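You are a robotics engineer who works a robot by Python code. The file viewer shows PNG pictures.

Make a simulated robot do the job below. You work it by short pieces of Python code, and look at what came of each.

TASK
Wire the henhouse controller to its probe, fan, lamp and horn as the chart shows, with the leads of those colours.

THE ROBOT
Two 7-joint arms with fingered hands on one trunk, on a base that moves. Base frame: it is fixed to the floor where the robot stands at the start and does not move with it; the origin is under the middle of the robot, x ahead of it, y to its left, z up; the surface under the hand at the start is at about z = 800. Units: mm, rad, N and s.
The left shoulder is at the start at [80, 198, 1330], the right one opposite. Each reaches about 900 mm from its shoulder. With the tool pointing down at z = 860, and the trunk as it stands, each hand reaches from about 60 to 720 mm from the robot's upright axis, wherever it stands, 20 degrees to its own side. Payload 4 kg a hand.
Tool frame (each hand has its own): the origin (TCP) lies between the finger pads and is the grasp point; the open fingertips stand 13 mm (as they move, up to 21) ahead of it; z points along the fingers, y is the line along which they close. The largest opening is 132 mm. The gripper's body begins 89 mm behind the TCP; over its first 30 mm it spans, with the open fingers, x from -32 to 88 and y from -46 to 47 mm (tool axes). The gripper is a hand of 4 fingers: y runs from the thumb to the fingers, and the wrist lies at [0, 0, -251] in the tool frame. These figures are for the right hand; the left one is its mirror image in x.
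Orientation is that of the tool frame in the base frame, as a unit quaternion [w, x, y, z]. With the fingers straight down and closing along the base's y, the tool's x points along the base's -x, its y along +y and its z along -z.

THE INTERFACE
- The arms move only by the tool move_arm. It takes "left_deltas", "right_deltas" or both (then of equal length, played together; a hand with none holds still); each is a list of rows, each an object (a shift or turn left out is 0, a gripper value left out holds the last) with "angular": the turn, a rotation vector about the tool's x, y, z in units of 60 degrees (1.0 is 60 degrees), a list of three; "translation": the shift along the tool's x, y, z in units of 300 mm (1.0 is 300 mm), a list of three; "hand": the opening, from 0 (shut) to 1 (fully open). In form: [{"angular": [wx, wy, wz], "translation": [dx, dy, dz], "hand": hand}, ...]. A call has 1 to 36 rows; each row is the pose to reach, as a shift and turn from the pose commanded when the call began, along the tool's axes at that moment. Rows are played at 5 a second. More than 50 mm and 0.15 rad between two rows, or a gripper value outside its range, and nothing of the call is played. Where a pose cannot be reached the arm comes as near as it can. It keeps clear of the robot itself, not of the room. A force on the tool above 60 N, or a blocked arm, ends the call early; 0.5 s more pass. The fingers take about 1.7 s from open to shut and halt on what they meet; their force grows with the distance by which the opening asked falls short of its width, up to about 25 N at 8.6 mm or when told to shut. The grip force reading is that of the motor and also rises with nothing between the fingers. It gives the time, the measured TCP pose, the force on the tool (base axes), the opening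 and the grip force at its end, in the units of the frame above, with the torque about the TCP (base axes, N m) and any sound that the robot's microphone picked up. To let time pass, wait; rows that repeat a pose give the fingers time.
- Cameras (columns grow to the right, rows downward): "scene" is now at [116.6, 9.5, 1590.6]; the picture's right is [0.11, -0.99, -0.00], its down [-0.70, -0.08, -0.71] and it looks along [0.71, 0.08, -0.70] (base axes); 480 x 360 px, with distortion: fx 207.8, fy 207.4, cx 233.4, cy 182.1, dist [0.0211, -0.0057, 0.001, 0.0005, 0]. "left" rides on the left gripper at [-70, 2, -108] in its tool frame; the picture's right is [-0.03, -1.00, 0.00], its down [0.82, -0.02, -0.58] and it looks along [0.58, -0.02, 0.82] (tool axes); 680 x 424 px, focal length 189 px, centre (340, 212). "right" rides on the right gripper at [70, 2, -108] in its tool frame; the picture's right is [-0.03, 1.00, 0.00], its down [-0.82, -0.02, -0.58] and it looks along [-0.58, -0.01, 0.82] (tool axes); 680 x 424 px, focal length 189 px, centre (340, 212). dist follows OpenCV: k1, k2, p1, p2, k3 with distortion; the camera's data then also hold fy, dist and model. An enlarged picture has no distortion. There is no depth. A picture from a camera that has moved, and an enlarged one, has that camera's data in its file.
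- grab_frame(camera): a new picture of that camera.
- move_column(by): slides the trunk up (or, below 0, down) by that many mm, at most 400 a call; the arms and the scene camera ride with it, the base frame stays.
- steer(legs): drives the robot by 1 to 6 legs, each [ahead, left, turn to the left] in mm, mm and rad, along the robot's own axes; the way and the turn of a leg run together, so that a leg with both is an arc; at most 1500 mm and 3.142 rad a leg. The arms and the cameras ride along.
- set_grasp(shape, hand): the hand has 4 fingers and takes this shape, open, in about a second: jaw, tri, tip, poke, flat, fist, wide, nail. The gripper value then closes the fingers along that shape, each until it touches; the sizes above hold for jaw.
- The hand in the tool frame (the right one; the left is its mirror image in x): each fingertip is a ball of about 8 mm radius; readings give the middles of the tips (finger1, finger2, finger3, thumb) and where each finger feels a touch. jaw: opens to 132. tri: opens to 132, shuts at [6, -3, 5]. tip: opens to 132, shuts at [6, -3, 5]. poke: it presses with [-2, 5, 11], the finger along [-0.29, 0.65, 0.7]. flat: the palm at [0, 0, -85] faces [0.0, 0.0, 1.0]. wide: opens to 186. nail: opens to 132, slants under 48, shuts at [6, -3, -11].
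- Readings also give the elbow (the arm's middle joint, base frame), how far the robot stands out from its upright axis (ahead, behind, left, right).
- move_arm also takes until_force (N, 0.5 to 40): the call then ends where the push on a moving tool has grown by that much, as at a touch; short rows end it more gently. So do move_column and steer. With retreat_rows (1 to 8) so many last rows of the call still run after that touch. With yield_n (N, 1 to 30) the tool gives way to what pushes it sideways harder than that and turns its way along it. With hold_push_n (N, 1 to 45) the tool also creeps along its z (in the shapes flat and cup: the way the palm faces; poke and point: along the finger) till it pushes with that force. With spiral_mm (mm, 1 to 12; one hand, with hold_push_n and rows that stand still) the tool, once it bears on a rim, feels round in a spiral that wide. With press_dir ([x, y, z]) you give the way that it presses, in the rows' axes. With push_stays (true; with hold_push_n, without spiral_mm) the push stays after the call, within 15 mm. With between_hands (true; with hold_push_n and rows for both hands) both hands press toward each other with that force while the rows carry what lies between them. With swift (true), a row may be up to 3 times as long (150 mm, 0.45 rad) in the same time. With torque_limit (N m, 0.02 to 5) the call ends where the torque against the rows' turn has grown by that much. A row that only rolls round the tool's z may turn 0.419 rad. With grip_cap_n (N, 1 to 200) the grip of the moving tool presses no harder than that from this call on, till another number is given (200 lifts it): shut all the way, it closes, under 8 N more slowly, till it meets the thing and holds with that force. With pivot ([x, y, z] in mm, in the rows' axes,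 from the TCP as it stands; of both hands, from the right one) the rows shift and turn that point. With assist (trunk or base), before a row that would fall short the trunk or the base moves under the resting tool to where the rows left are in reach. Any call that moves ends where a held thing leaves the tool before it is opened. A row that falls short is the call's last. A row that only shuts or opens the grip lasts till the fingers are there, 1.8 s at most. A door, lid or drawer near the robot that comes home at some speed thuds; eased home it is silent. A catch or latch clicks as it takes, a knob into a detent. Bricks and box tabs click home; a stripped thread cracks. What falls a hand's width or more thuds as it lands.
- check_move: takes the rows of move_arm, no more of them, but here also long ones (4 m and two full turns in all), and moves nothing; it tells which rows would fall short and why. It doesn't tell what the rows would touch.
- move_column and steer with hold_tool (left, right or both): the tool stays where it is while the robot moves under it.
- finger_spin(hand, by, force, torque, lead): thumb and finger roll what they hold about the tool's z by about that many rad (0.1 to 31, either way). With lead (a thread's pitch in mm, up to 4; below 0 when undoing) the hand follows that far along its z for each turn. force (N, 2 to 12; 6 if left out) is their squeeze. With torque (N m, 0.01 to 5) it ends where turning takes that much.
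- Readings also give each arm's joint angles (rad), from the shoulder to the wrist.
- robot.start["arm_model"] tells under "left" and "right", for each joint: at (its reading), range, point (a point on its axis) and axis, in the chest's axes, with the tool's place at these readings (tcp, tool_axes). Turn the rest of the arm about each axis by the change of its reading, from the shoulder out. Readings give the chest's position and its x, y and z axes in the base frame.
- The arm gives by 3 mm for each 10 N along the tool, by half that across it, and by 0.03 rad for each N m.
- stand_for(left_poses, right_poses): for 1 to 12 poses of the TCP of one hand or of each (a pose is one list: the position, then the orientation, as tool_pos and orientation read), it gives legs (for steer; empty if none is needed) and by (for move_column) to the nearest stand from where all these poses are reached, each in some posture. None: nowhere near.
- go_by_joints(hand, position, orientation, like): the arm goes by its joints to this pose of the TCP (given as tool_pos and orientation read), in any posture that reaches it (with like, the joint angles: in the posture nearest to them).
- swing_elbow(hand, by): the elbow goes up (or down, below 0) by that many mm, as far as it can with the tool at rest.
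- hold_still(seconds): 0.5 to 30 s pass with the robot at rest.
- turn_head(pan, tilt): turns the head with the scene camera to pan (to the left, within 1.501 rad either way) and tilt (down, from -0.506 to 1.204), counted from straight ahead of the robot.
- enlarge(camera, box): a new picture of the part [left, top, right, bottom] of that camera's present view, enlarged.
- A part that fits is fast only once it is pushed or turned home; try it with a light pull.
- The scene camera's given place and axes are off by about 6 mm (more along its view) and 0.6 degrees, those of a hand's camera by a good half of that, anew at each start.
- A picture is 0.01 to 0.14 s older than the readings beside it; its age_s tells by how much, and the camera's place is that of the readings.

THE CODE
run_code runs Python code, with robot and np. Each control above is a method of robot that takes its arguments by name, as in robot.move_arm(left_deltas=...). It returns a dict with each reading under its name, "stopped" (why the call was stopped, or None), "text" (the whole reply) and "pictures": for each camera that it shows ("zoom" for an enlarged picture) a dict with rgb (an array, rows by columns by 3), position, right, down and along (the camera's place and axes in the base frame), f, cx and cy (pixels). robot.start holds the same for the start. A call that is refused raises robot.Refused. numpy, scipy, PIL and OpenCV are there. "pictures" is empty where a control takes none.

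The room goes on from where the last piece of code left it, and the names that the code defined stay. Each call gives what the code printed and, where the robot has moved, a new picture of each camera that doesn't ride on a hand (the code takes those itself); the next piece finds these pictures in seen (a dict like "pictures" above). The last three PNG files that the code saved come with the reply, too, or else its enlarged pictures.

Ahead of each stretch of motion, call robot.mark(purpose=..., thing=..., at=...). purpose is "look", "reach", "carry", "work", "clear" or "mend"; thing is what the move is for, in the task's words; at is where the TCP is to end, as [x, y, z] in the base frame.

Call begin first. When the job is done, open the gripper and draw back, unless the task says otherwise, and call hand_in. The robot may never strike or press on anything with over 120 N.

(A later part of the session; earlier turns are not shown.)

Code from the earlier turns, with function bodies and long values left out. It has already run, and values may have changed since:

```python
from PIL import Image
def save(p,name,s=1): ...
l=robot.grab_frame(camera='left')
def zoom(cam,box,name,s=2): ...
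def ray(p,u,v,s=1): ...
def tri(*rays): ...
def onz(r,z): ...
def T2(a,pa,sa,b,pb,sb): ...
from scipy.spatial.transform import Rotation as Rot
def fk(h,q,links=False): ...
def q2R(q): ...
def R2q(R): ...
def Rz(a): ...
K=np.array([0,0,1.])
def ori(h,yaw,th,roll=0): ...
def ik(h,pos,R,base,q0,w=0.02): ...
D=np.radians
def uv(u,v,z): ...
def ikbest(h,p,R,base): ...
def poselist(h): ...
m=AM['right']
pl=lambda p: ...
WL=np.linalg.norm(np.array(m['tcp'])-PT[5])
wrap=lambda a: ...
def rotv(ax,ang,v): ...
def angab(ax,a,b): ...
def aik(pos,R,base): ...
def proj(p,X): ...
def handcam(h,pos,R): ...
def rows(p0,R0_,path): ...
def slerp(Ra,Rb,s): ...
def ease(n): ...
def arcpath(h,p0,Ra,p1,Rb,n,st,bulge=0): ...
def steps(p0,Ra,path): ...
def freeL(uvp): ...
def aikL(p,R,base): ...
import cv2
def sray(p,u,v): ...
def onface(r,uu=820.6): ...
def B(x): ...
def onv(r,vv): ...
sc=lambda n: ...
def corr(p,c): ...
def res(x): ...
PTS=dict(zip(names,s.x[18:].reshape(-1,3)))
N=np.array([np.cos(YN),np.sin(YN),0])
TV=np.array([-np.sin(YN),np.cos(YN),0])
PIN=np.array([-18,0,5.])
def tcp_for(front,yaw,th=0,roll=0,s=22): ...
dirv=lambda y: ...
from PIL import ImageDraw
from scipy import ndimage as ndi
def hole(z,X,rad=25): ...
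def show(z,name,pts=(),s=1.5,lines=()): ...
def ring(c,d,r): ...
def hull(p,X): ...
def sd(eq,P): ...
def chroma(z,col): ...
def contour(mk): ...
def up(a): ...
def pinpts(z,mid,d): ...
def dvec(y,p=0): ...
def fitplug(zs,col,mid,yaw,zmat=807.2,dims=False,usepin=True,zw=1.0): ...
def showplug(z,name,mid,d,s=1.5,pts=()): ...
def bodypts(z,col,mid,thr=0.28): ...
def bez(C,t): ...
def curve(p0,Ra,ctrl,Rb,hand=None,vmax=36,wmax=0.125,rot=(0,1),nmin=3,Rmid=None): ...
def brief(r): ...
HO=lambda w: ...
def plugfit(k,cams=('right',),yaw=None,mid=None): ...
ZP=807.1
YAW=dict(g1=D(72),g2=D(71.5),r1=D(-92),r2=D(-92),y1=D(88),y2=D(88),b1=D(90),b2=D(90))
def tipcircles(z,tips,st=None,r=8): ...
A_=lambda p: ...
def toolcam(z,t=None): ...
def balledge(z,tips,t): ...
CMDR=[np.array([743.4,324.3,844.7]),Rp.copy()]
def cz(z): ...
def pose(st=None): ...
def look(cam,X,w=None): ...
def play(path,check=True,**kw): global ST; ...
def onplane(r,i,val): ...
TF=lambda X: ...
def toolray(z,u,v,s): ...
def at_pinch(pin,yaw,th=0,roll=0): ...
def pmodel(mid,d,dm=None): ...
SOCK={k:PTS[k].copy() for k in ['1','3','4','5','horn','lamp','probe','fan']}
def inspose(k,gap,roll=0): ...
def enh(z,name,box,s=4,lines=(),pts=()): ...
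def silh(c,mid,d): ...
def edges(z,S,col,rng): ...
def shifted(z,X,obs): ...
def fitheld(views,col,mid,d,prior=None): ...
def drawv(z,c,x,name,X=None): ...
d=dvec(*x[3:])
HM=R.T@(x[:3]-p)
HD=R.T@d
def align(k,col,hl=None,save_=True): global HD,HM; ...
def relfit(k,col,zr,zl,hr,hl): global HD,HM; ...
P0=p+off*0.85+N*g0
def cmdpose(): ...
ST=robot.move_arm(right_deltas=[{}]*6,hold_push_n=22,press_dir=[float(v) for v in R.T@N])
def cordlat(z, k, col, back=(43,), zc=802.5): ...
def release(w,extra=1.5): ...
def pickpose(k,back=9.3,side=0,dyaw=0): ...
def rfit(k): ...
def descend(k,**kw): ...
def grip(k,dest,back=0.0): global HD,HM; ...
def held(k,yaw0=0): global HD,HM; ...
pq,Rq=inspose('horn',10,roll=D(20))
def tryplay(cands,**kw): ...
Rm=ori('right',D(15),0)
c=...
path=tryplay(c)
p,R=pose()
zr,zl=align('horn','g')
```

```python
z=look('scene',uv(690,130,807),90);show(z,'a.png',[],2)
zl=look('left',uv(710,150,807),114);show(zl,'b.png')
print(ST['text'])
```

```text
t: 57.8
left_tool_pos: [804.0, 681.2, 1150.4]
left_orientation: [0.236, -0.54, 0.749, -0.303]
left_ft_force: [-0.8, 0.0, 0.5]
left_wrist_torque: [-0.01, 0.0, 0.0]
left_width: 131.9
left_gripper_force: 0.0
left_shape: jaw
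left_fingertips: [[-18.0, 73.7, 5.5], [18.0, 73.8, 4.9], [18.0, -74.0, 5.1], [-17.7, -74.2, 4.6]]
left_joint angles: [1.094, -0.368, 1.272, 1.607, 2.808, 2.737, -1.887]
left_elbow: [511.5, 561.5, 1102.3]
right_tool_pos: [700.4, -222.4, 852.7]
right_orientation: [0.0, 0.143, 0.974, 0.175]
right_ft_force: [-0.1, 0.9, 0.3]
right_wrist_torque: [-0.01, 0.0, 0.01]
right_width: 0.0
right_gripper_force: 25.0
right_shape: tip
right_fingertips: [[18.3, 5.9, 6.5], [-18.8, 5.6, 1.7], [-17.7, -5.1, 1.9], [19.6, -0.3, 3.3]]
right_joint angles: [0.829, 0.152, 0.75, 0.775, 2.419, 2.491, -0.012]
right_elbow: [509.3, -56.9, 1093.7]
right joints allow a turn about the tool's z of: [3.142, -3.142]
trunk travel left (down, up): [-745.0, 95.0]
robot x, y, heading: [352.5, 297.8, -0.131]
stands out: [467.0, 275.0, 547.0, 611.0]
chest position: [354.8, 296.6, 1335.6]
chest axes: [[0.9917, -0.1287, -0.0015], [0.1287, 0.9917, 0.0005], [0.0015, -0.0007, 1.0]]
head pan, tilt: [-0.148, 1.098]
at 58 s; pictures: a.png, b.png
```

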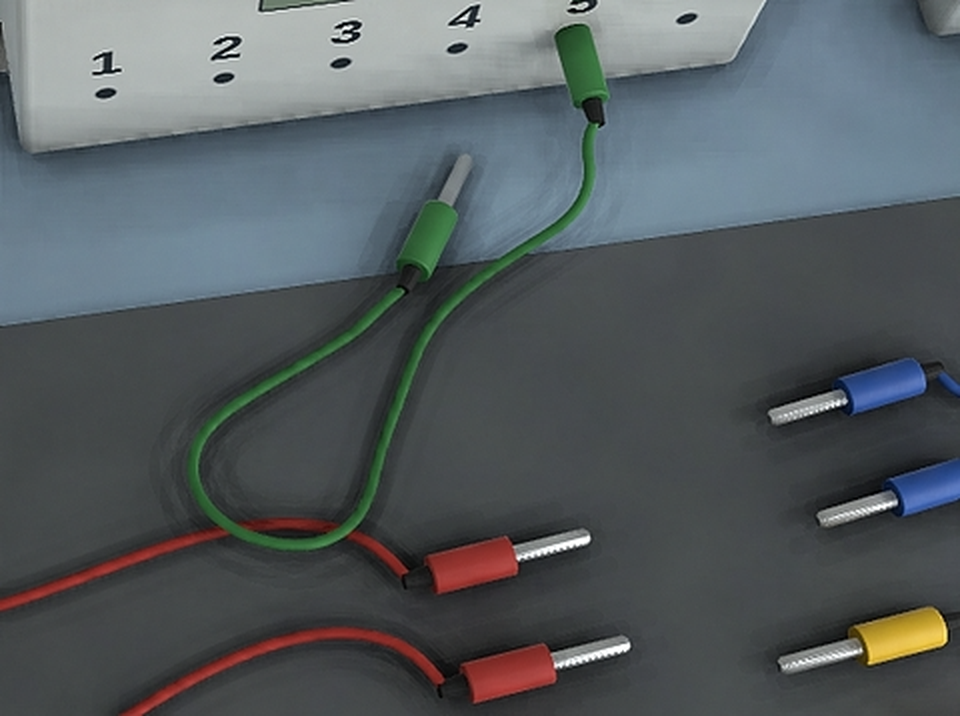

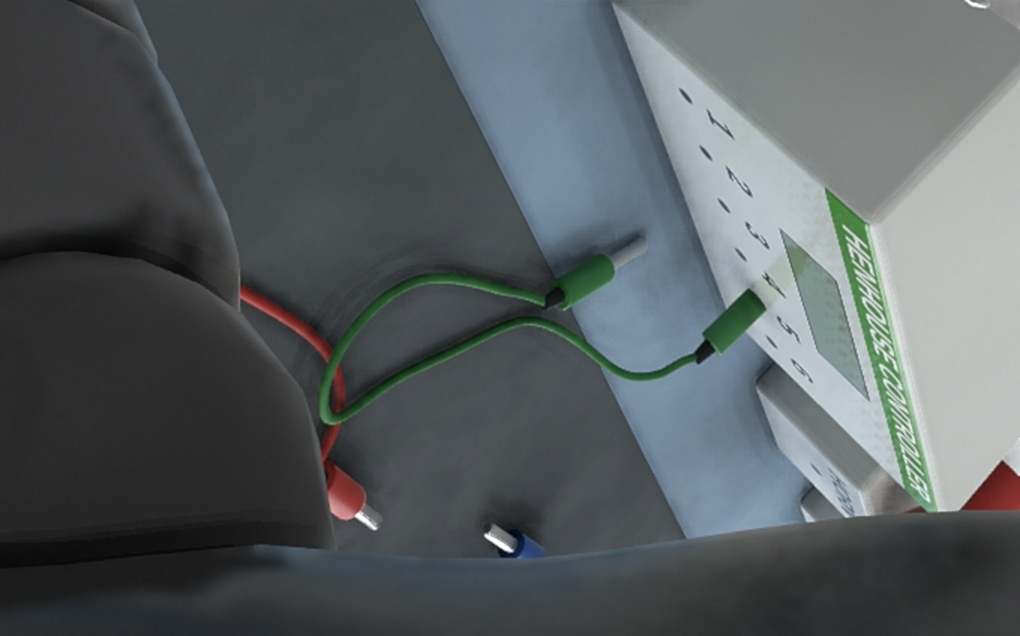

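```python
m0=onz(ray(cz(z),427,240,2),ZP);t0=onz(ray(cz(z),466,157,2),ZP);y_=np.arctan2(*(t0-m0)[[1,0]]);print(B(m0),np.degrees(y_))
zs=look('scene',m0,70);x=fitplug([zs],'g',m0,y_,zmat=ZP,zw=5,usepin=False);x=fitheld([(zs,cz(zs))],'g',x[:3],dvec(y_),prior=lambda x:np.repeat([(x[2]-ZP)*2,x[4]*60],30));print(B(x[:3]),np.degrees(x[3:]))
PTS['g1mid']=x[:3];YAW['g1']=x[3]
def ortho(z,k,name,w=22,side=0,dyaw=0,back=8,zc=802.5,s=6):
    d=dvec(YAW[k]);l=np.cross(K,d);a,b=np.meshgrid(np.arange(70,-70,-1/s),np.arange(55,-85,-1/s));X=PTS[k+'mid']+a[...,None]*l+b[...,None]*d;X[...,2]=zc
    q=proj(cz(z),X)-.5;I=cv2.remap(np.asarray(z['rgb']).astype(np.uint8),q[...,0].astype(np.float32),q[...,1].astype(np.float32),cv2.INTER_CUBIC)
    im=Image.fromarray(I);dr=ImageDraw.Draw(im);p,R=pickpose(k,back=back,side=side,dyaw=dyaw)
    px=lambda X:((70-(X-PTS[k+'mid'])@l)*s,(55-(X-PTS[k+'mid'])@d)*s)
    for tx in (18,-18):
        for sg in (1,-1):
            u,v=px(p+R@np.array([tx,sg*(w/2+8),0]));dr.ellipse([u-8*s,v-8*s,u+8*s,v+8*s],outline=(0,255,255));dr.point([u,v],fill=(0,255,255))
    u0,v0=px(PTS[k+'mid']);dr.rectangle([u0-7*s,v0-15*s,u0+7*s,v0+15*s],outline=(255,0,255));im.save(name)
ortho(zs,'g1','a.png',w=22);showplug(zs,'b.png',x[:3],dvec(*x[3:]),2)
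for dy in (0,-8):
    p_,R_=pickpose('g1',dyaw=D(dy));print([B(p_+R_@np.array(t)).round().tolist() for t in ([-18,-19,5],[-28,-42,-12],[-29,-55,-41],[-29,55,-41],[28,-42,-12],[-52,6,-110])])
```

```text
[743.9 140.9 807.1] -42.94901129169391
fit med 0.01 [76]
[743.5 141.1 807.1] [-43.1   -0.01]
[[725.0, 131.0, 811.0], [720.0, 106.0, 828.0], [713.0, 95.0, 857.0], [777.0, 185.0, 857.0], [674.0, 139.0, 828.0], [767.0, 132.0, 926.0]]
[[723.0, 133.0, 811.0], [714.0, 109.0, 828.0], [706.0, 99.0, 857.0], [782.0, 179.0, 857.0], [674.0, 147.0, 828.0], [765.0, 128.0, 926.0]]
at 58 s; pictures: a.png, b.png
```

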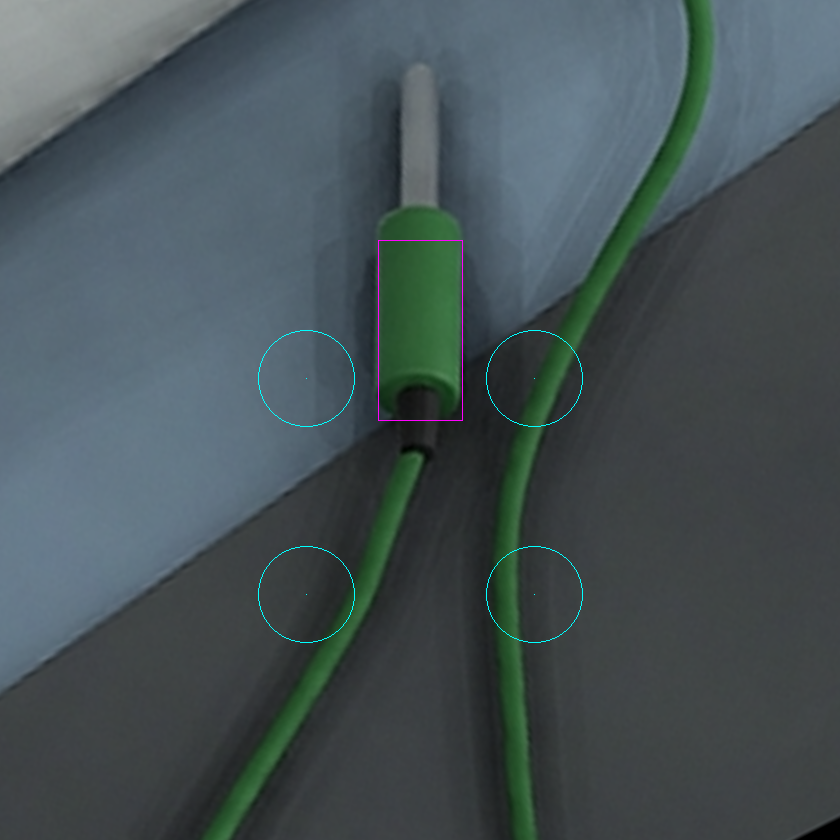

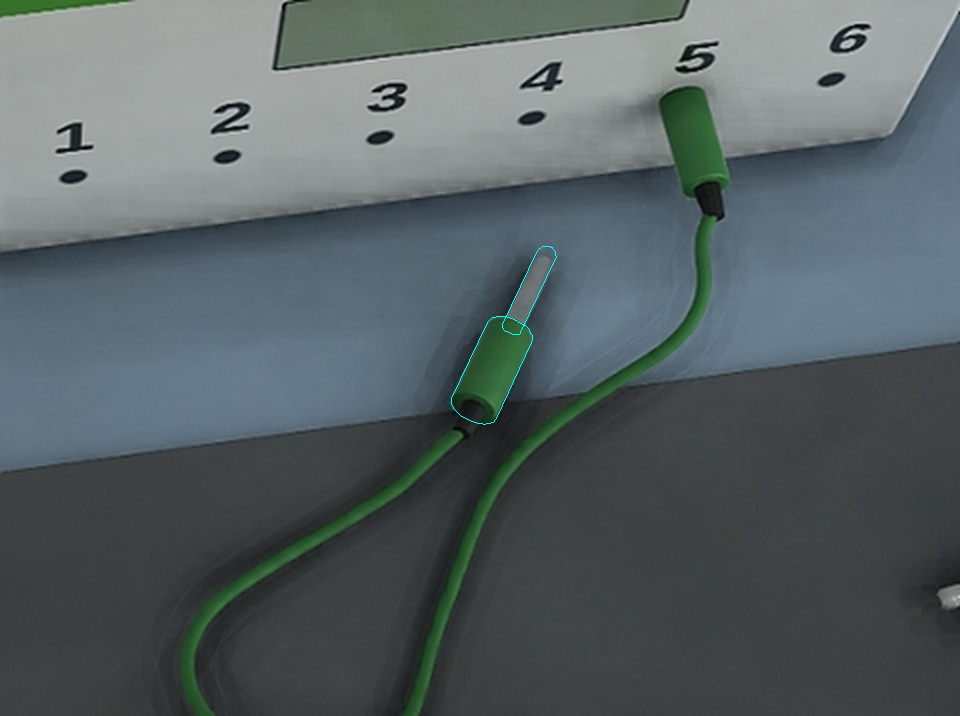

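```python
zl=look('left',uv(740,130,812),85);show(zl,'b.png')
h4s=hole(zs,SOCK['4'],25);h4l=hole(zl,SOCK['4'],20);h3s=hole(zs,SOCK['3'],25);h3l=hole(zl,SOCK['3'],20);print(h4s,h4l,h3s,h3l)
cs=shifted(zs,SOCK['4'],h4s);cl=shifted(zl,SOCK['4'],h4l)
d=dvec(YAW['g1']);m=onz(ray(cs,*proj(cz(zs),PTS['g1mid'])),809);x=fitheld([(zs,cs),(zl,cl)],'g',m,d);x=fitheld([(zs,cs),(zl,cl)],'g',x[:3],dvec(*x[3:]));print(B(x[:3]),np.degrees(x[3:]))
drawv(zs,cs,x,'a.png');drawv(zl,cl,x,'b.png')
Cl=ndi.gaussian_filter(chroma(zl,'g'),1.2);l=np.cross(K,d)
for uvp in [(703,250),(700,310),(660,357),(620,377),(580,402),(540,435),(505,470),(480,515),(455,580),(430,462),(400,490),(350,517),(300,547)]:
    r_=ray(cs,*uvp,2);zz=np.arange(798,850,.25);X=np.array([onz(r_,h) for h in zz]);q=proj(cl,X)-.5;a=ndi.map_coordinates(Cl,[q[:,1],q[:,0]],order=1)
    pk=[i for i in range(1,len(a)-1) if a[i]>=a[max(0,i-10):i+11].max() and a[i]>15]
    print(uvp,[(round(float((X[i]-x[:3])@d)),round(float((X[i]-x[:3])@l)),float(zz[i])) for i in pk])
```

```text
[265.98  59.03] None [190.24  68.88] None
Traceback (most recent call last):
  File "code65", line 3, in <module>
    cs=shifted(zs,SOCK['4'],h4s);cl=shifted(zl,SOCK['4'],h4l)
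                                    ~~~~~~~^^^^^^^^^^^^^^^^^^
  File "code47", line 27, in shifted
    c=dict(cz(z));o=obs-proj(c,X);c['cx']+=o[0];c['cy']+=o[1];return c
                    ~~~^~~~~~~~~~
TypeError: unsupported operand type(s) for -: 'NoneType' and 'float'
at 58 s; pictures: b.png
```

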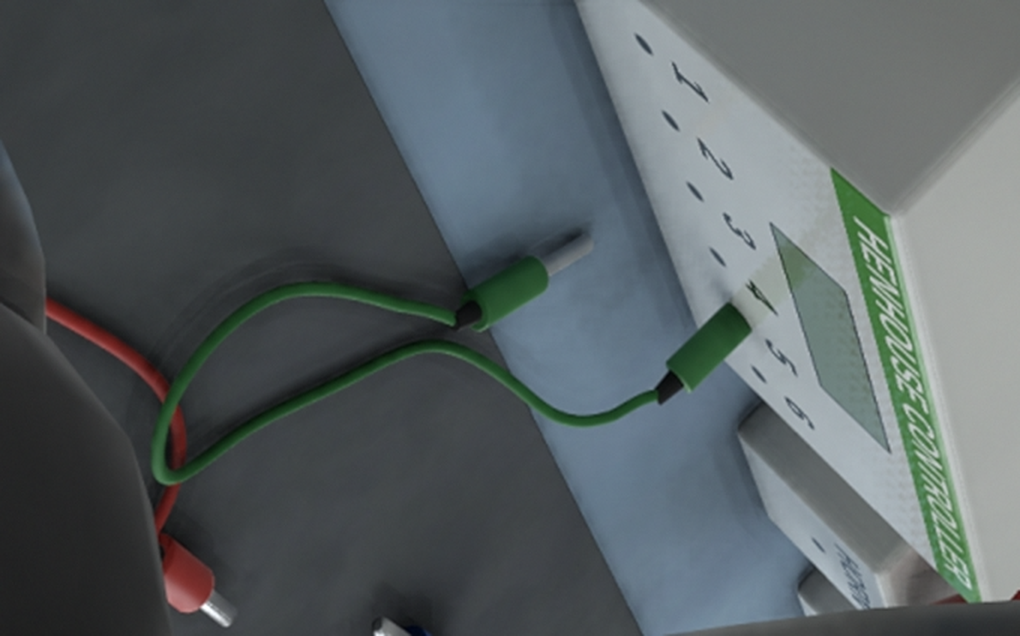

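```python
h4l=np.array([717,257])/1.5
cs=shifted(zs,SOCK['4'],h4s);cl=shifted(zl,SOCK['4'],h4l)
tp=tri(ray(cs,545,263,2),ray(cl,584,241,1.5));md=tri(ray(cs,492,370,2),ray(cl,507,293,1.5));print(B(tp[0]),tp[1],B(md[0]),md[1])
d=tp[0]-md[0];print(np.linalg.norm(d));d/=np.linalg.norm(d)
x=fitheld([(zs,cs),(zl,cl)],'g',md[0],d);print(B(x[:3]),np.degrees(x[3:]))
drawv(zs,cs,x,'a.png');drawv(zl,cl,x,'b.png');d=dvec(x[3])
Cl=ndi.gaussian_filter(chroma(zl,'g'),1.2);l=np.cross(K,d)
for uvp in [(703,250),(700,310),(660,357),(620,377),(580,402),(540,435),(505,470),(480,515),(455,580),(430,462),(400,490),(350,517),(300,547)]:
    r_=ray(cs,*uvp,2);zz=np.arange(798,850,.25);X=np.array([onz(r_,h) for h in zz]);q=proj(cl,X)-.5;a=ndi.map_coordinates(Cl,[q[:,1],q[:,0]],order=1)
    pk=[i for i in range(1,len(a)-1) if a[i]>=a[max(0,i-10):i+11].max() and a[i]>15]
    print(uvp,[(round(float((X[i]-x[:3])@d)),round(float((X[i]-x[:3])@l)),float(zz[i])) for i in pk])
```

```text
[777.3 121.2 799.9] [0.2, 0.2] [742.3 146.7 808.6] [0.7, 0.7]
44.206267488360226
fit med 0.27 [74, 43]
[741.9 146.6 808.2] [-42.81  -8.41]
(703, 250) [(45, -41, 840.5)]
(700, 310) [(31, -47, 833.5)]
(660, 357) [(18, -42, 822.75)]
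(620, 377) [(9, -34, 819.0)]
(580, 402) [(-1, -27, 812.5)]
(540, 435) [(-13, -20, 806.5)]
(505, 470) [(-26, -15, 804.0)]
(480, 515) [(-42, -14, 804.25)]
(455, 580) [(-64, -15, 804.75)]
(430, 462) [(-34, 5, 805.5), (-41, 4, 820.25)]
(400, 490) [(-45, 9, 803.25), (-53, 8, 821.75)]
(350, 517) [(-59, 19, 803.75), (-70, 17, 828.75)]
(300, 547) [(-75, 28, 805.0), (-87, 25, 836.0)]
at 58 s; pictures: a.png, b.png
```

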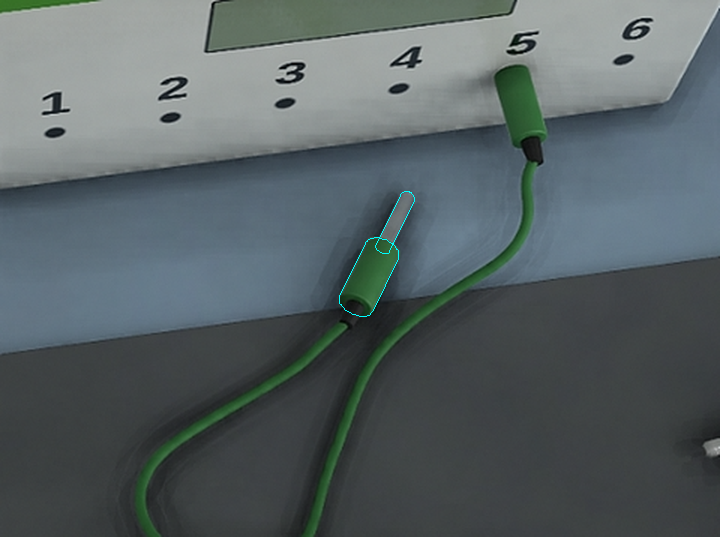

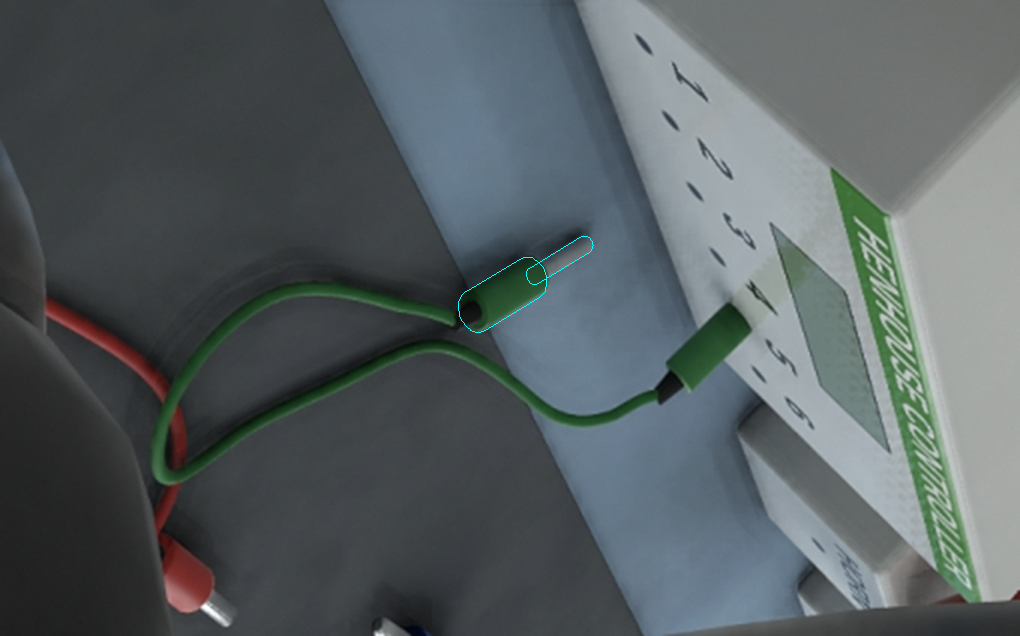

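```python
PTS['g1mid']=x[:3].copy();YAW['g1']=x[3];PITCH=x[4]
def leanpose(k,back=7,side=0,th=-8,zc=811.0,dyaw=0):
    d=dvec(YAW[k]);pin=PTS[k+'mid']-back*d+side*np.cross(K,d);pin[2]=zc;return at_pinch(pin,YAW[k]+dyaw,D(th))
pp,Rp=leanpose('g1',back=0,side=1);p,R=pose()
print([B(pp+Rp@np.array(t)).round().tolist() for t in ([-29,50,-41],[-32,46,-119],[-52,6,-104],[-52,6,-137],[-35,35,-150],[-29,-50,-41])])
c=[curve(p,R,[p-N*25+K*40,uv(u1,20,925),pp+K*110-N*10,pp+K*34],Rp,HO(19),rot=(0.05,.8)) for u1 in (700,715)]
path=tryplay(c)
robot.mark(purpose='mend',thing='green lead, second plug (slipped from the fingers)',at=leanpose('g1')[0].tolist())
play(path,check=False)
z=look('right',PTS['g1mid']-dvec(YAW['g1'])*5,200);showplug(z,'a.png',PTS['g1mid'],dvec(YAW['g1'],PITCH))
```

```text
[[785.0, 178.0, 855.0], [794.0, 167.0, 932.0], [786.0, 124.0, 914.0], [790.0, 122.0, 947.0], [794.0, 154.0, 962.0], [728.0, 96.0, 855.0]]
candidate 0 11 (np.float64(37.57379988911011), 0.08138729808698737)
t 60.6 stopped None tcp [743.6  57.5 854.2] uvz [728.7 158.9 854.2] F [0.3, 0.4, 0.8] T [0.03, 0.0, 0.0] w 19.7 gf 0.1
right_fingertips: [[18.8, 18.2, 6.2], [-17.9, 17.8, 6.1], [-18.1, -18.2, 4.7], [18.4, -17.2, 4.8]]
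right_joint angles: [0.031, -0.239, 0.688, 1.463, 2.047, 2.731, 1.016]
meas-cmd [0.54 1.66 1.74] [ 0.21 -0.2   0.14]
at 61 s; pictures: scene, a.png
```

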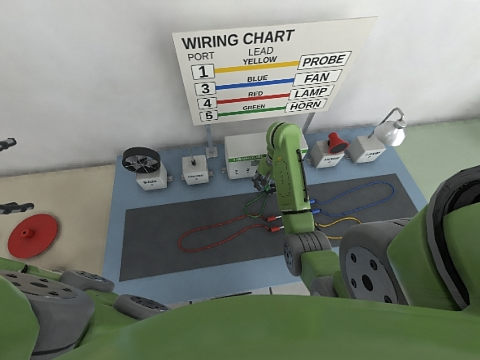

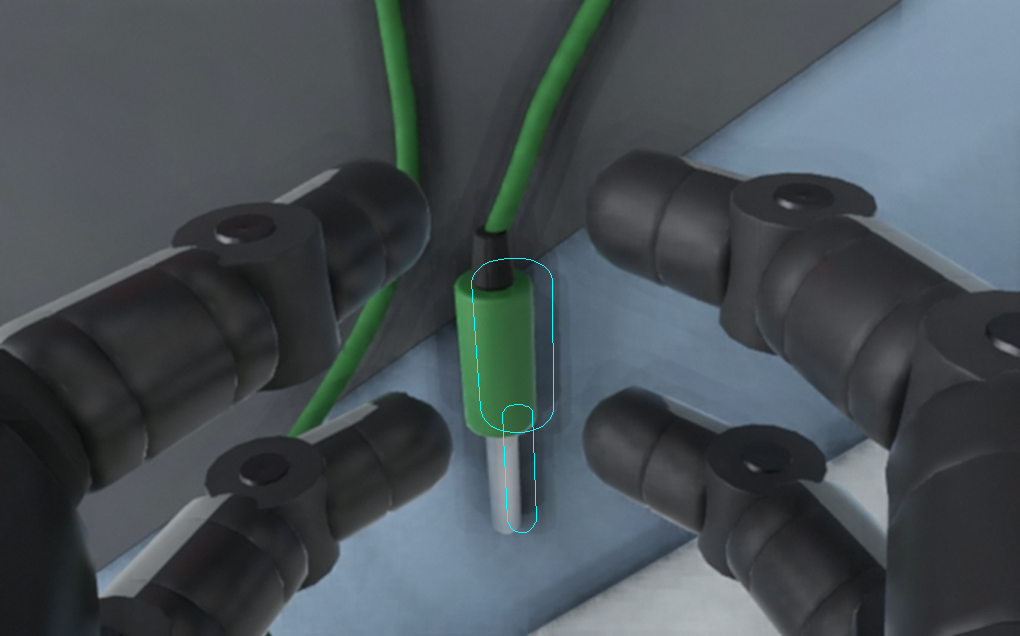

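```python
d=dvec(YAW['g1']);l=np.cross(K,d);PTS['g1mid']=PTS['g1mid']-3.0*l+0.5*d
path=[(*leanpose('g1',back=b,side=sd_,zc=zc),None) for b,sd_,zc in [(-1,1,834),(-1,.8,822),(-1,.5,814),(1,0,811.6),(4,-.5,811),(6.5,-.5,810.7)]]
play(path)
p,R=pose();z=look('right',p+R@np.array([-14,0,8]),170);showplug(z,'a.png',PTS['g1mid'],dvec(YAW['g1'],PITCH))
zl=look('left',PTS['g1mid'],70);show(zl,'b.png')
```

```text
t 62.3 stopped None tcp [737.   57.5 819.4] uvz [722.2 158.  819.4] F [0.3, -0.3, 1.2] T [-0.08, -0.02, 0.01] w 19.7 gf 0.0
right_fingertips: [[18.8, 18.2, 6.2], [-17.9, 17.8, 6.1], [-18.1, -18.2, 4.7], [18.4, -17.2, 4.8]]
right_touch: [-, -, [-22.8, -16.2, 13.7], -]
right_joint angles: [0.031, -0.194, 0.508, 1.525, 2.196, 2.552, 1.159]
meas-cmd [1.4  0.88 1.24] [ 0.17 -0.31  0.1 ]
at 62 s; pictures: scene, a.png, b.png
```

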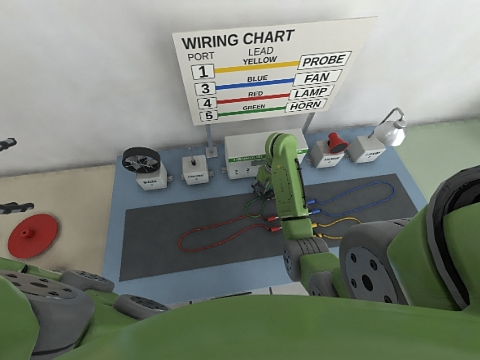

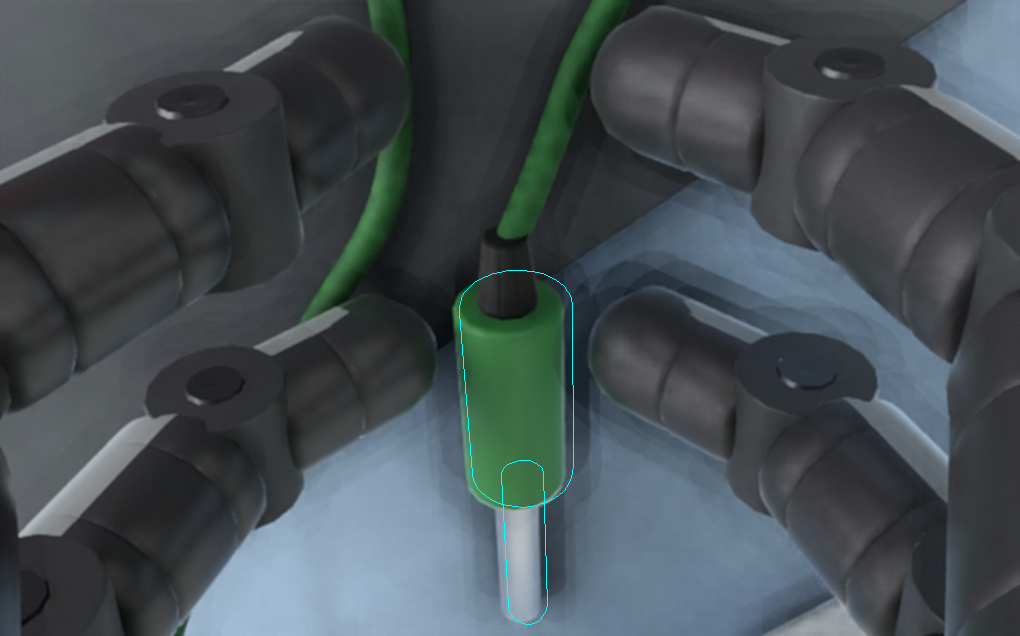

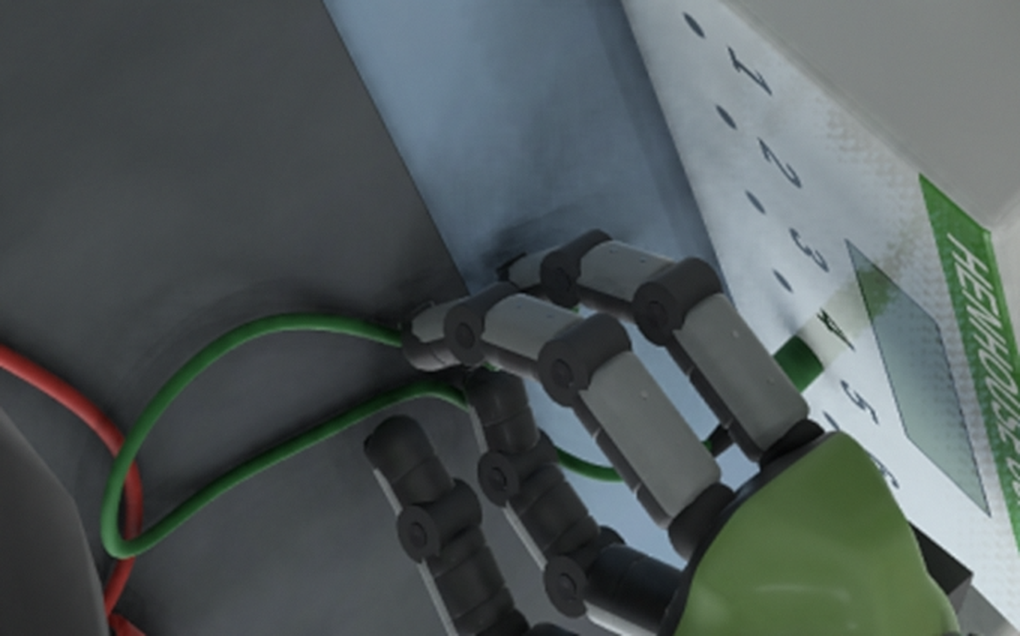

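```python
def held(k,yaw0=0,z0=10.5):
    global HM,HD
    p,R=pose();z=look('right',p+R@np.array([-32,0,8]),150);c=toolcam(z)
    # fit in a levelled tool frame
    F=np.diag([-1,1,-1.]);zz=dict(z);zz['pose']=(np.zeros(3),F)
    x=fitplug([zz],k[0],F@np.array([-25.5,0,z0]),yaw0,zmat=-z0,zw=5)
    x=fitheld([(zz,cz(zz))],k[0],x[:3],dvec(x[3]),prior=lambda x:np.repeat([(x[2]+z0)*.1,x[4]*10],30))
    HM=F@x[:3];HD=F@dvec(*x[3:]);print('held',HM,'rel yaw %.1f pitch %.1f'%tuple(np.degrees(x[3:])),'tip px',proj(c,HM+44.8*HD)-[c['cx'],c['cy']])
    showplug(z,'a.png',p+R@HM,R@HD);return z
p,R=pose();play([(p,R,HO(5))]*2,check=False)
z=held('g1')
```

```text
t 63.8 stopped None tcp [737.2  57.6 820.2] uvz [722.3 158.1 820.2] F [-0.6, -0.5, 4.6] T [-0.11, -0.05, -0.01] w 5.8 gf 0.1
right_mean force: [-0.62, -0.84, 2.88]
right_fingertips: [[18.6, 9.4, 4.0], [-17.9, 14.1, 5.5], [-17.8, -13.3, 5.8], [19.2, -11.3, 5.3]]
right_touch: [-, [-19.0, 7.2, 7.1], [-22.3, -9.6, 11.9], -]
right_joint angles: [0.03, -0.194, 0.51, 1.527, 2.192, 2.553, 1.159]
meas-cmd [1.6  0.98 2.04] [ 0.17 -0.31  0.1 ]
fit med 0.34 [172]
held [-25.69   0.44   8.72] rel yaw 0.3 pitch 2.0 tip px [  5.76 226.71]
at 64 s; pictures: scene, a.png
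```

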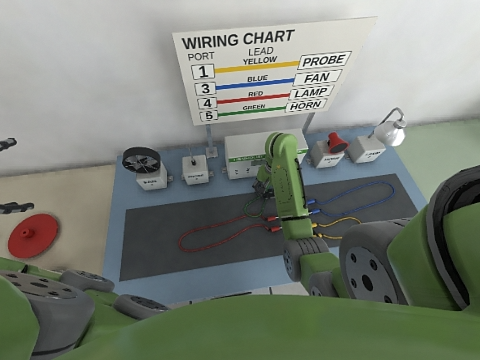

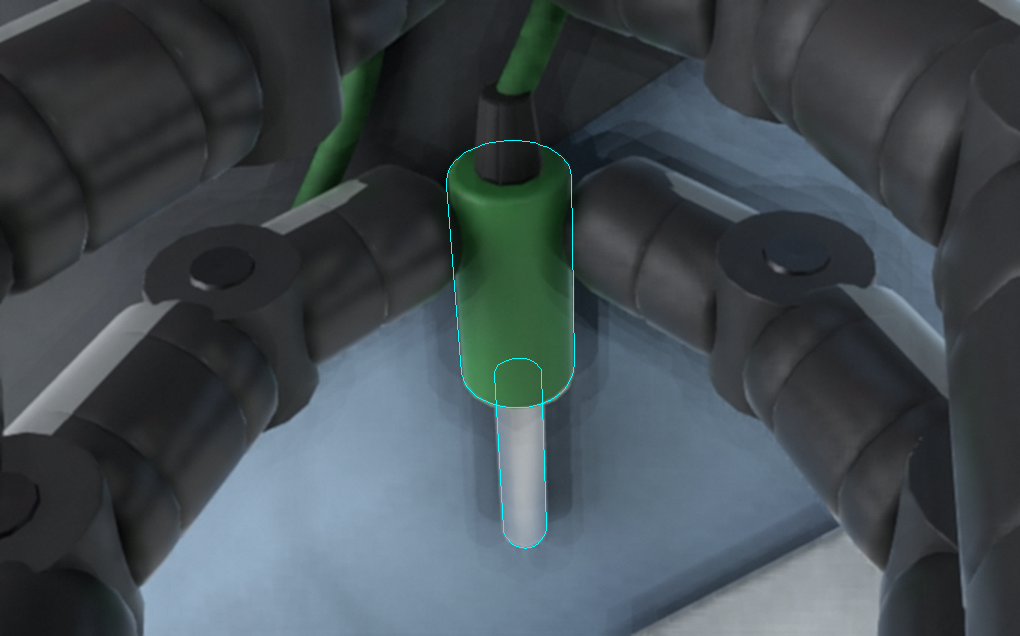

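```python
p,R=pose();robot.mark(purpose='carry',thing='green lead, second plug to the horn',at=(SOCK['horn']-N*75+K*10).tolist())
pin=p+R@PIN
play([(*at_pinch(pin+K*h-N*b,YAW['g1']+D(dy),D(th)),None) for h,b,dy,th in [(5,0,0,-8),(16,1,1,-7),(32,4,4,-4),(50,10,8,-1)]])
z=held('g1')
zl=look('left',pose()[0],100);show(zl,'b.png')
```

```text
t 66.0 stopped None tcp [724.   56.7 865.6] uvz [709.4 155.4 865.6] F [-0.6, 0.2, -1.1] T [-0.03, -0.01, -0.03] w 5.9 gf 0.0
right_fingertips: [[17.9, 11.4, 5.2], [-18.4, 13.5, 6.3], [-18.4, -11.8, 6.4], [19.5, -10.0, 4.9]]
right_touch: [-, [-17.9, 7.1, 6.6], [-19.2, -6.8, 7.2], -]
right_joint angles: [-0.012, -0.365, 0.688, 1.653, 2.049, 2.646, 0.969]
meas-cmd [ 0.44  0.13 -0.41] [0.01 0.2  0.46]
fit med 0.38 [155]
held [-26.98  -0.09  10.23] rel yaw -0.4 pitch 0.6 tip px [  0.62 221.06]
at 66 s; pictures: scene, a.png, b.png
```

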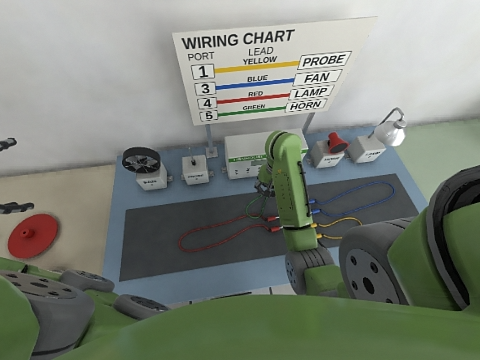

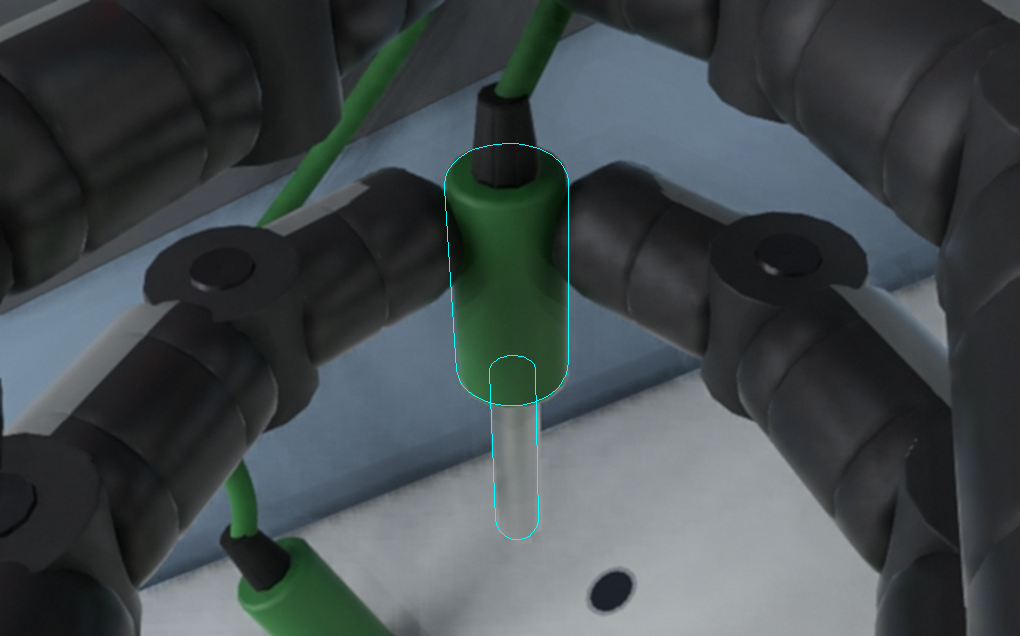

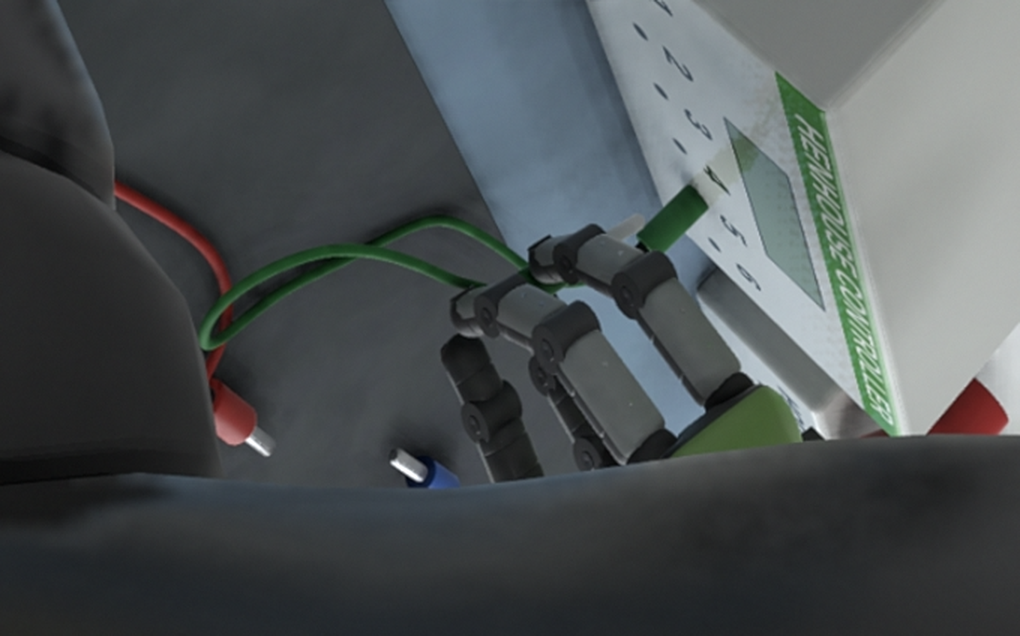

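```python
BIAS=np.array([2.8,0,-2.7]);HM=HM+BIAS;HD=np.array([-1,HD[1],0.]);HD/=np.linalg.norm(HD)
p,R=pose();pq,Rq=inspose('horn',8,roll=D(20))
c=[curve(p,R,[p+K*35-TV*20,uv(u1,-20,905),pq-N*40+K*15,pq],Rq,None,rot=(0.05,.85),vmax=30) for u1 in (705,720)]
path=tryplay(c);print([B(q+Rr@(HM+HD*45)).round().tolist() for q,Rr,_ in path])
play(path,check=False)
p,R=pose();zr,zl=align('horn','g');showplug(zr,'a.png',p+R@HM,R@HD,pts=[SOCK['horn']]);showplug(zl,'b.png',p+R@HM,R@HD,pts=[SOCK['horn']])
```

```text
candidate 0 12 (np.float64(31.54488240167512), 0.07084911407762431)
[[770.0, 113.0, 867.0], [771.0, 96.0, 874.0], [771.0, 74.0, 879.0], [772.0, 49.0, 881.0], [771.0, 23.0, 882.0], [771.0, -5.0, 880.0], [771.0, -32.0, 877.0], [771.0, -58.0, 872.0], [773.0, -82.0, 866.0], [776.0, -102.0, 858.0], [784.0, -118.0, 850.0], [796.0, -124.0, 843.0]]
t 69.3 stopped None tcp [ 702.8 -225.2  849.9] uvz [ 727.  -126.7  849.9] F [0.6, 0.1, -0.2] T [0.02, 0.0, -0.01] w 5.8 gf 0.1
right_fingertips: [[17.9, 11.4, 5.2], [-18.8, 11.7, 6.5], [-17.8, -12.6, 4.5], [19.5, -10.0, 4.9]]
right_touch: [-, [-17.2, 6.9, 7.5], [-18.6, -7.0, 6.1], -]
right_joint angles: [0.827, 0.18, 0.723, 0.757, 2.438, 2.457, -0.15]
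meas-cmd [-0.09 -0.51 -0.14] [0.04 0.14 0.23]
holes [350.57 301.8 ] [376.69 172.62]
at 69 s; pictures: scene, a.png, b.png
```

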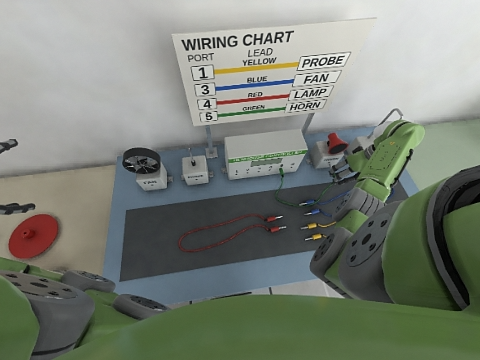

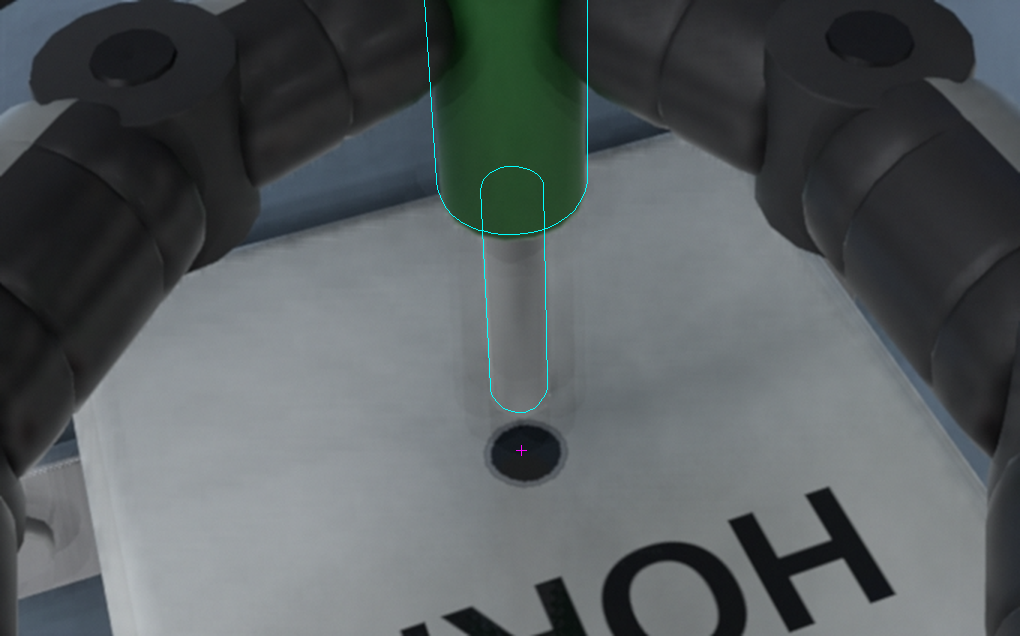

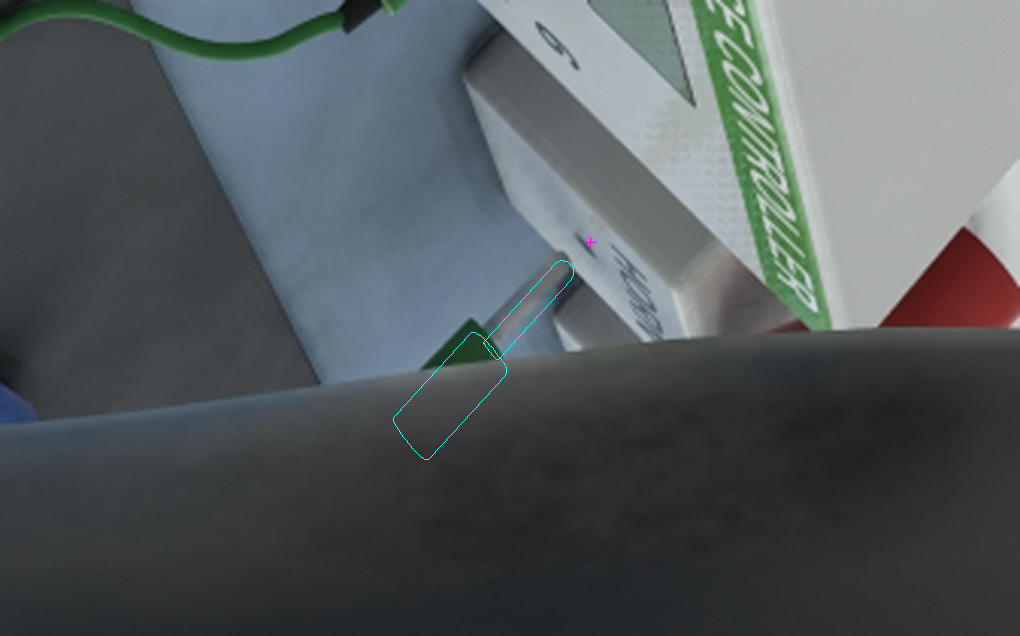

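```python
HM=HM-BIAS*0.8
x=relfit('horn','g',zr,zl,np.array([350.57,301.8]),np.array([586,244])/1.5)
cl_=shifted(zl,SOCK['horn'],np.array([586,244])/1.5)
enh(zl,'b.png',[270,130,430,260],6,[hull(cl_,P)[1] for P in pmodel(x[:3],dvec(*x[3:]))],[proj(cl_,SOCK['horn'])]);enh(zl,'c.png',[270,130,430,260],6)
```

```text
fit med 0.74 [174, 77]
socket [ 804.  -123.2  843.5] tip-socket [-5.4  0.1 -1.6] yaw err -0.5 pitch 1.4 mid tool [-26.77  -0.09   9.85]
at 69 s; pictures: a.png, b.png, c.png
```

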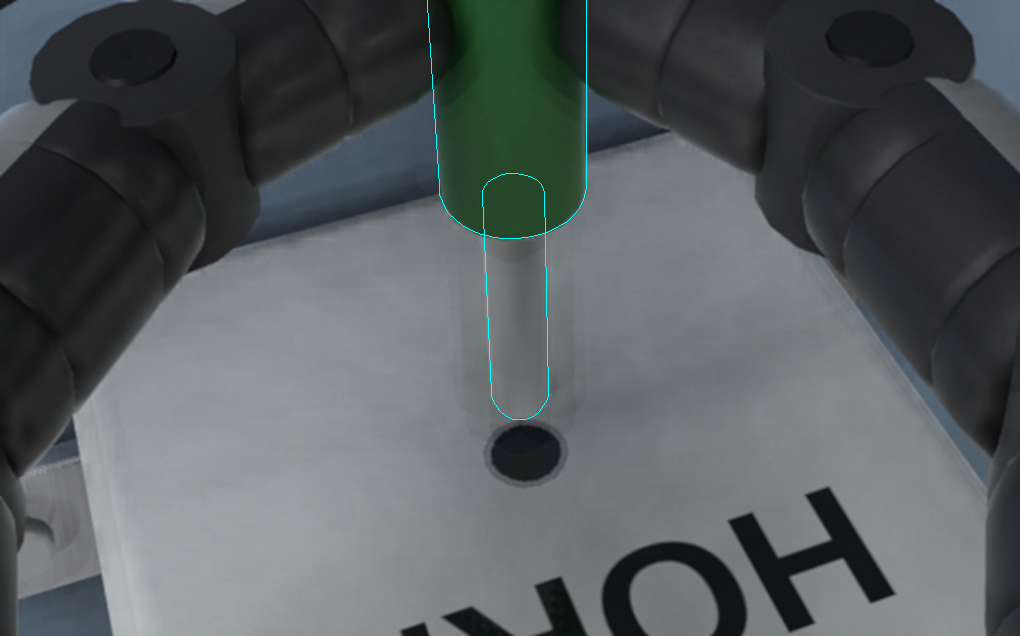

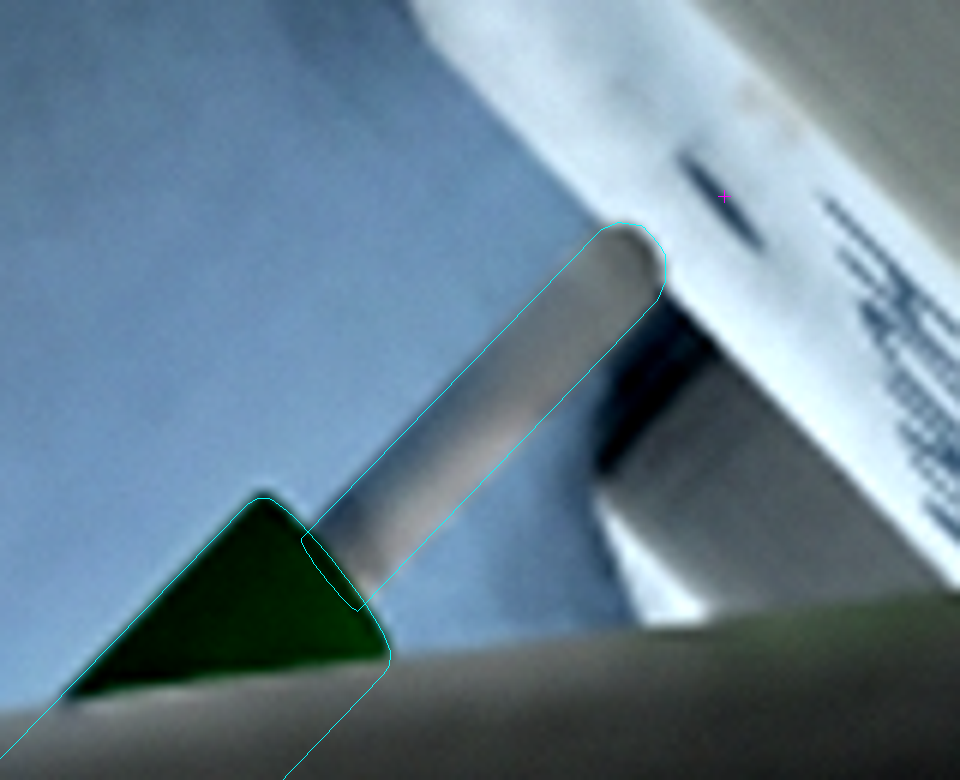

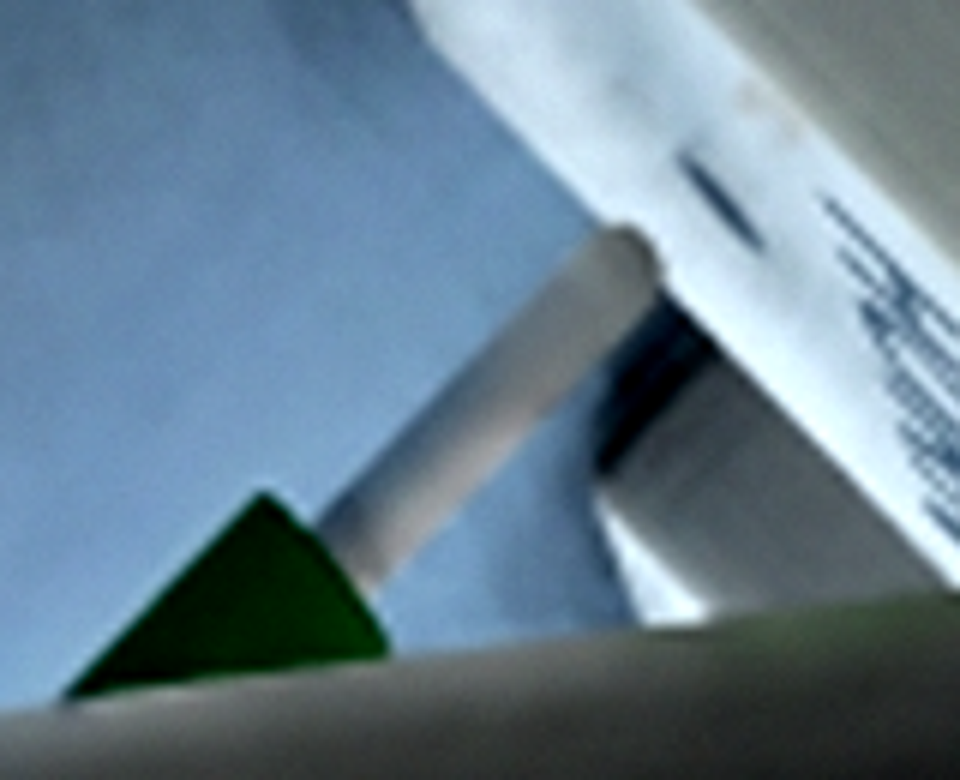

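```python
def insert1(k,depth=17,gain=1.0):
    global P0,RI
    p,R=pose();d=R@HD;ax=np.cross(d,N);RI=Rot.from_rotvec(ax/ max(np.linalg.norm(ax),1e-9)*np.arcsin(np.linalg.norm(ax))*gain).as_matrix()@R
    P0=SOCK[k]-RI@(HM+44.8*HD);g0=(SOCK[k]-(p+R@(HM+44.8*HD)))@N
    robot.mark(purpose='work',thing=NAME[k],at=(P0+N*30).tolist())
    ds=[-g0*.65,-g0*.3,1,5,10,depth-2,depth]
    play([(P0+N*s_,RI,None) for s_ in ds],until_force=6)
    print('depth',(np.array(ST['right_tool_pos'])-P0)@N)
    if ST['stopped']: CMDR[0]=P0+N*((cmdpose()-P0)@N)
    zr=look('right',SOCK[k]-N*20,150);show(zr,'a.png')
NAME={'horn':'green plug into the horn','3':'blue plug into port 3','fan':'blue plug into the fan','1':'yellow plug into port 1','probe':'yellow plug into the probe','4':'red plug into port 4','lamp':'red plug into the lamp'}
insert1('horn')
```

```text
t 71.3 stopped None tcp [ 724.4 -228.2  852.3] uvz [ 748.8 -126.7  852.3] F [-3.7, 1.0, 1.1] T [0.05, 0.02, 0.02] w 5.1 gf 0.1
right_fingertips: [[17.9, 11.4, 5.2], [-18.0, 11.1, 5.4], [-17.4, -12.0, 5.8], [19.5, -10.0, 4.9]]
right_touch: [-, [-18.8, 7.1, 6.7], [-19.3, -6.2, 6.8], -]
right_joint angles: [0.791, 0.286, 0.648, 0.698, 2.452, 2.428, -0.103]
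meas-cmd [-0.85  0.28 -1.08] [-0.1  -0.18  0.06]
depth 16.116620402893076
at 71 s; pictures: scene, a.png
```

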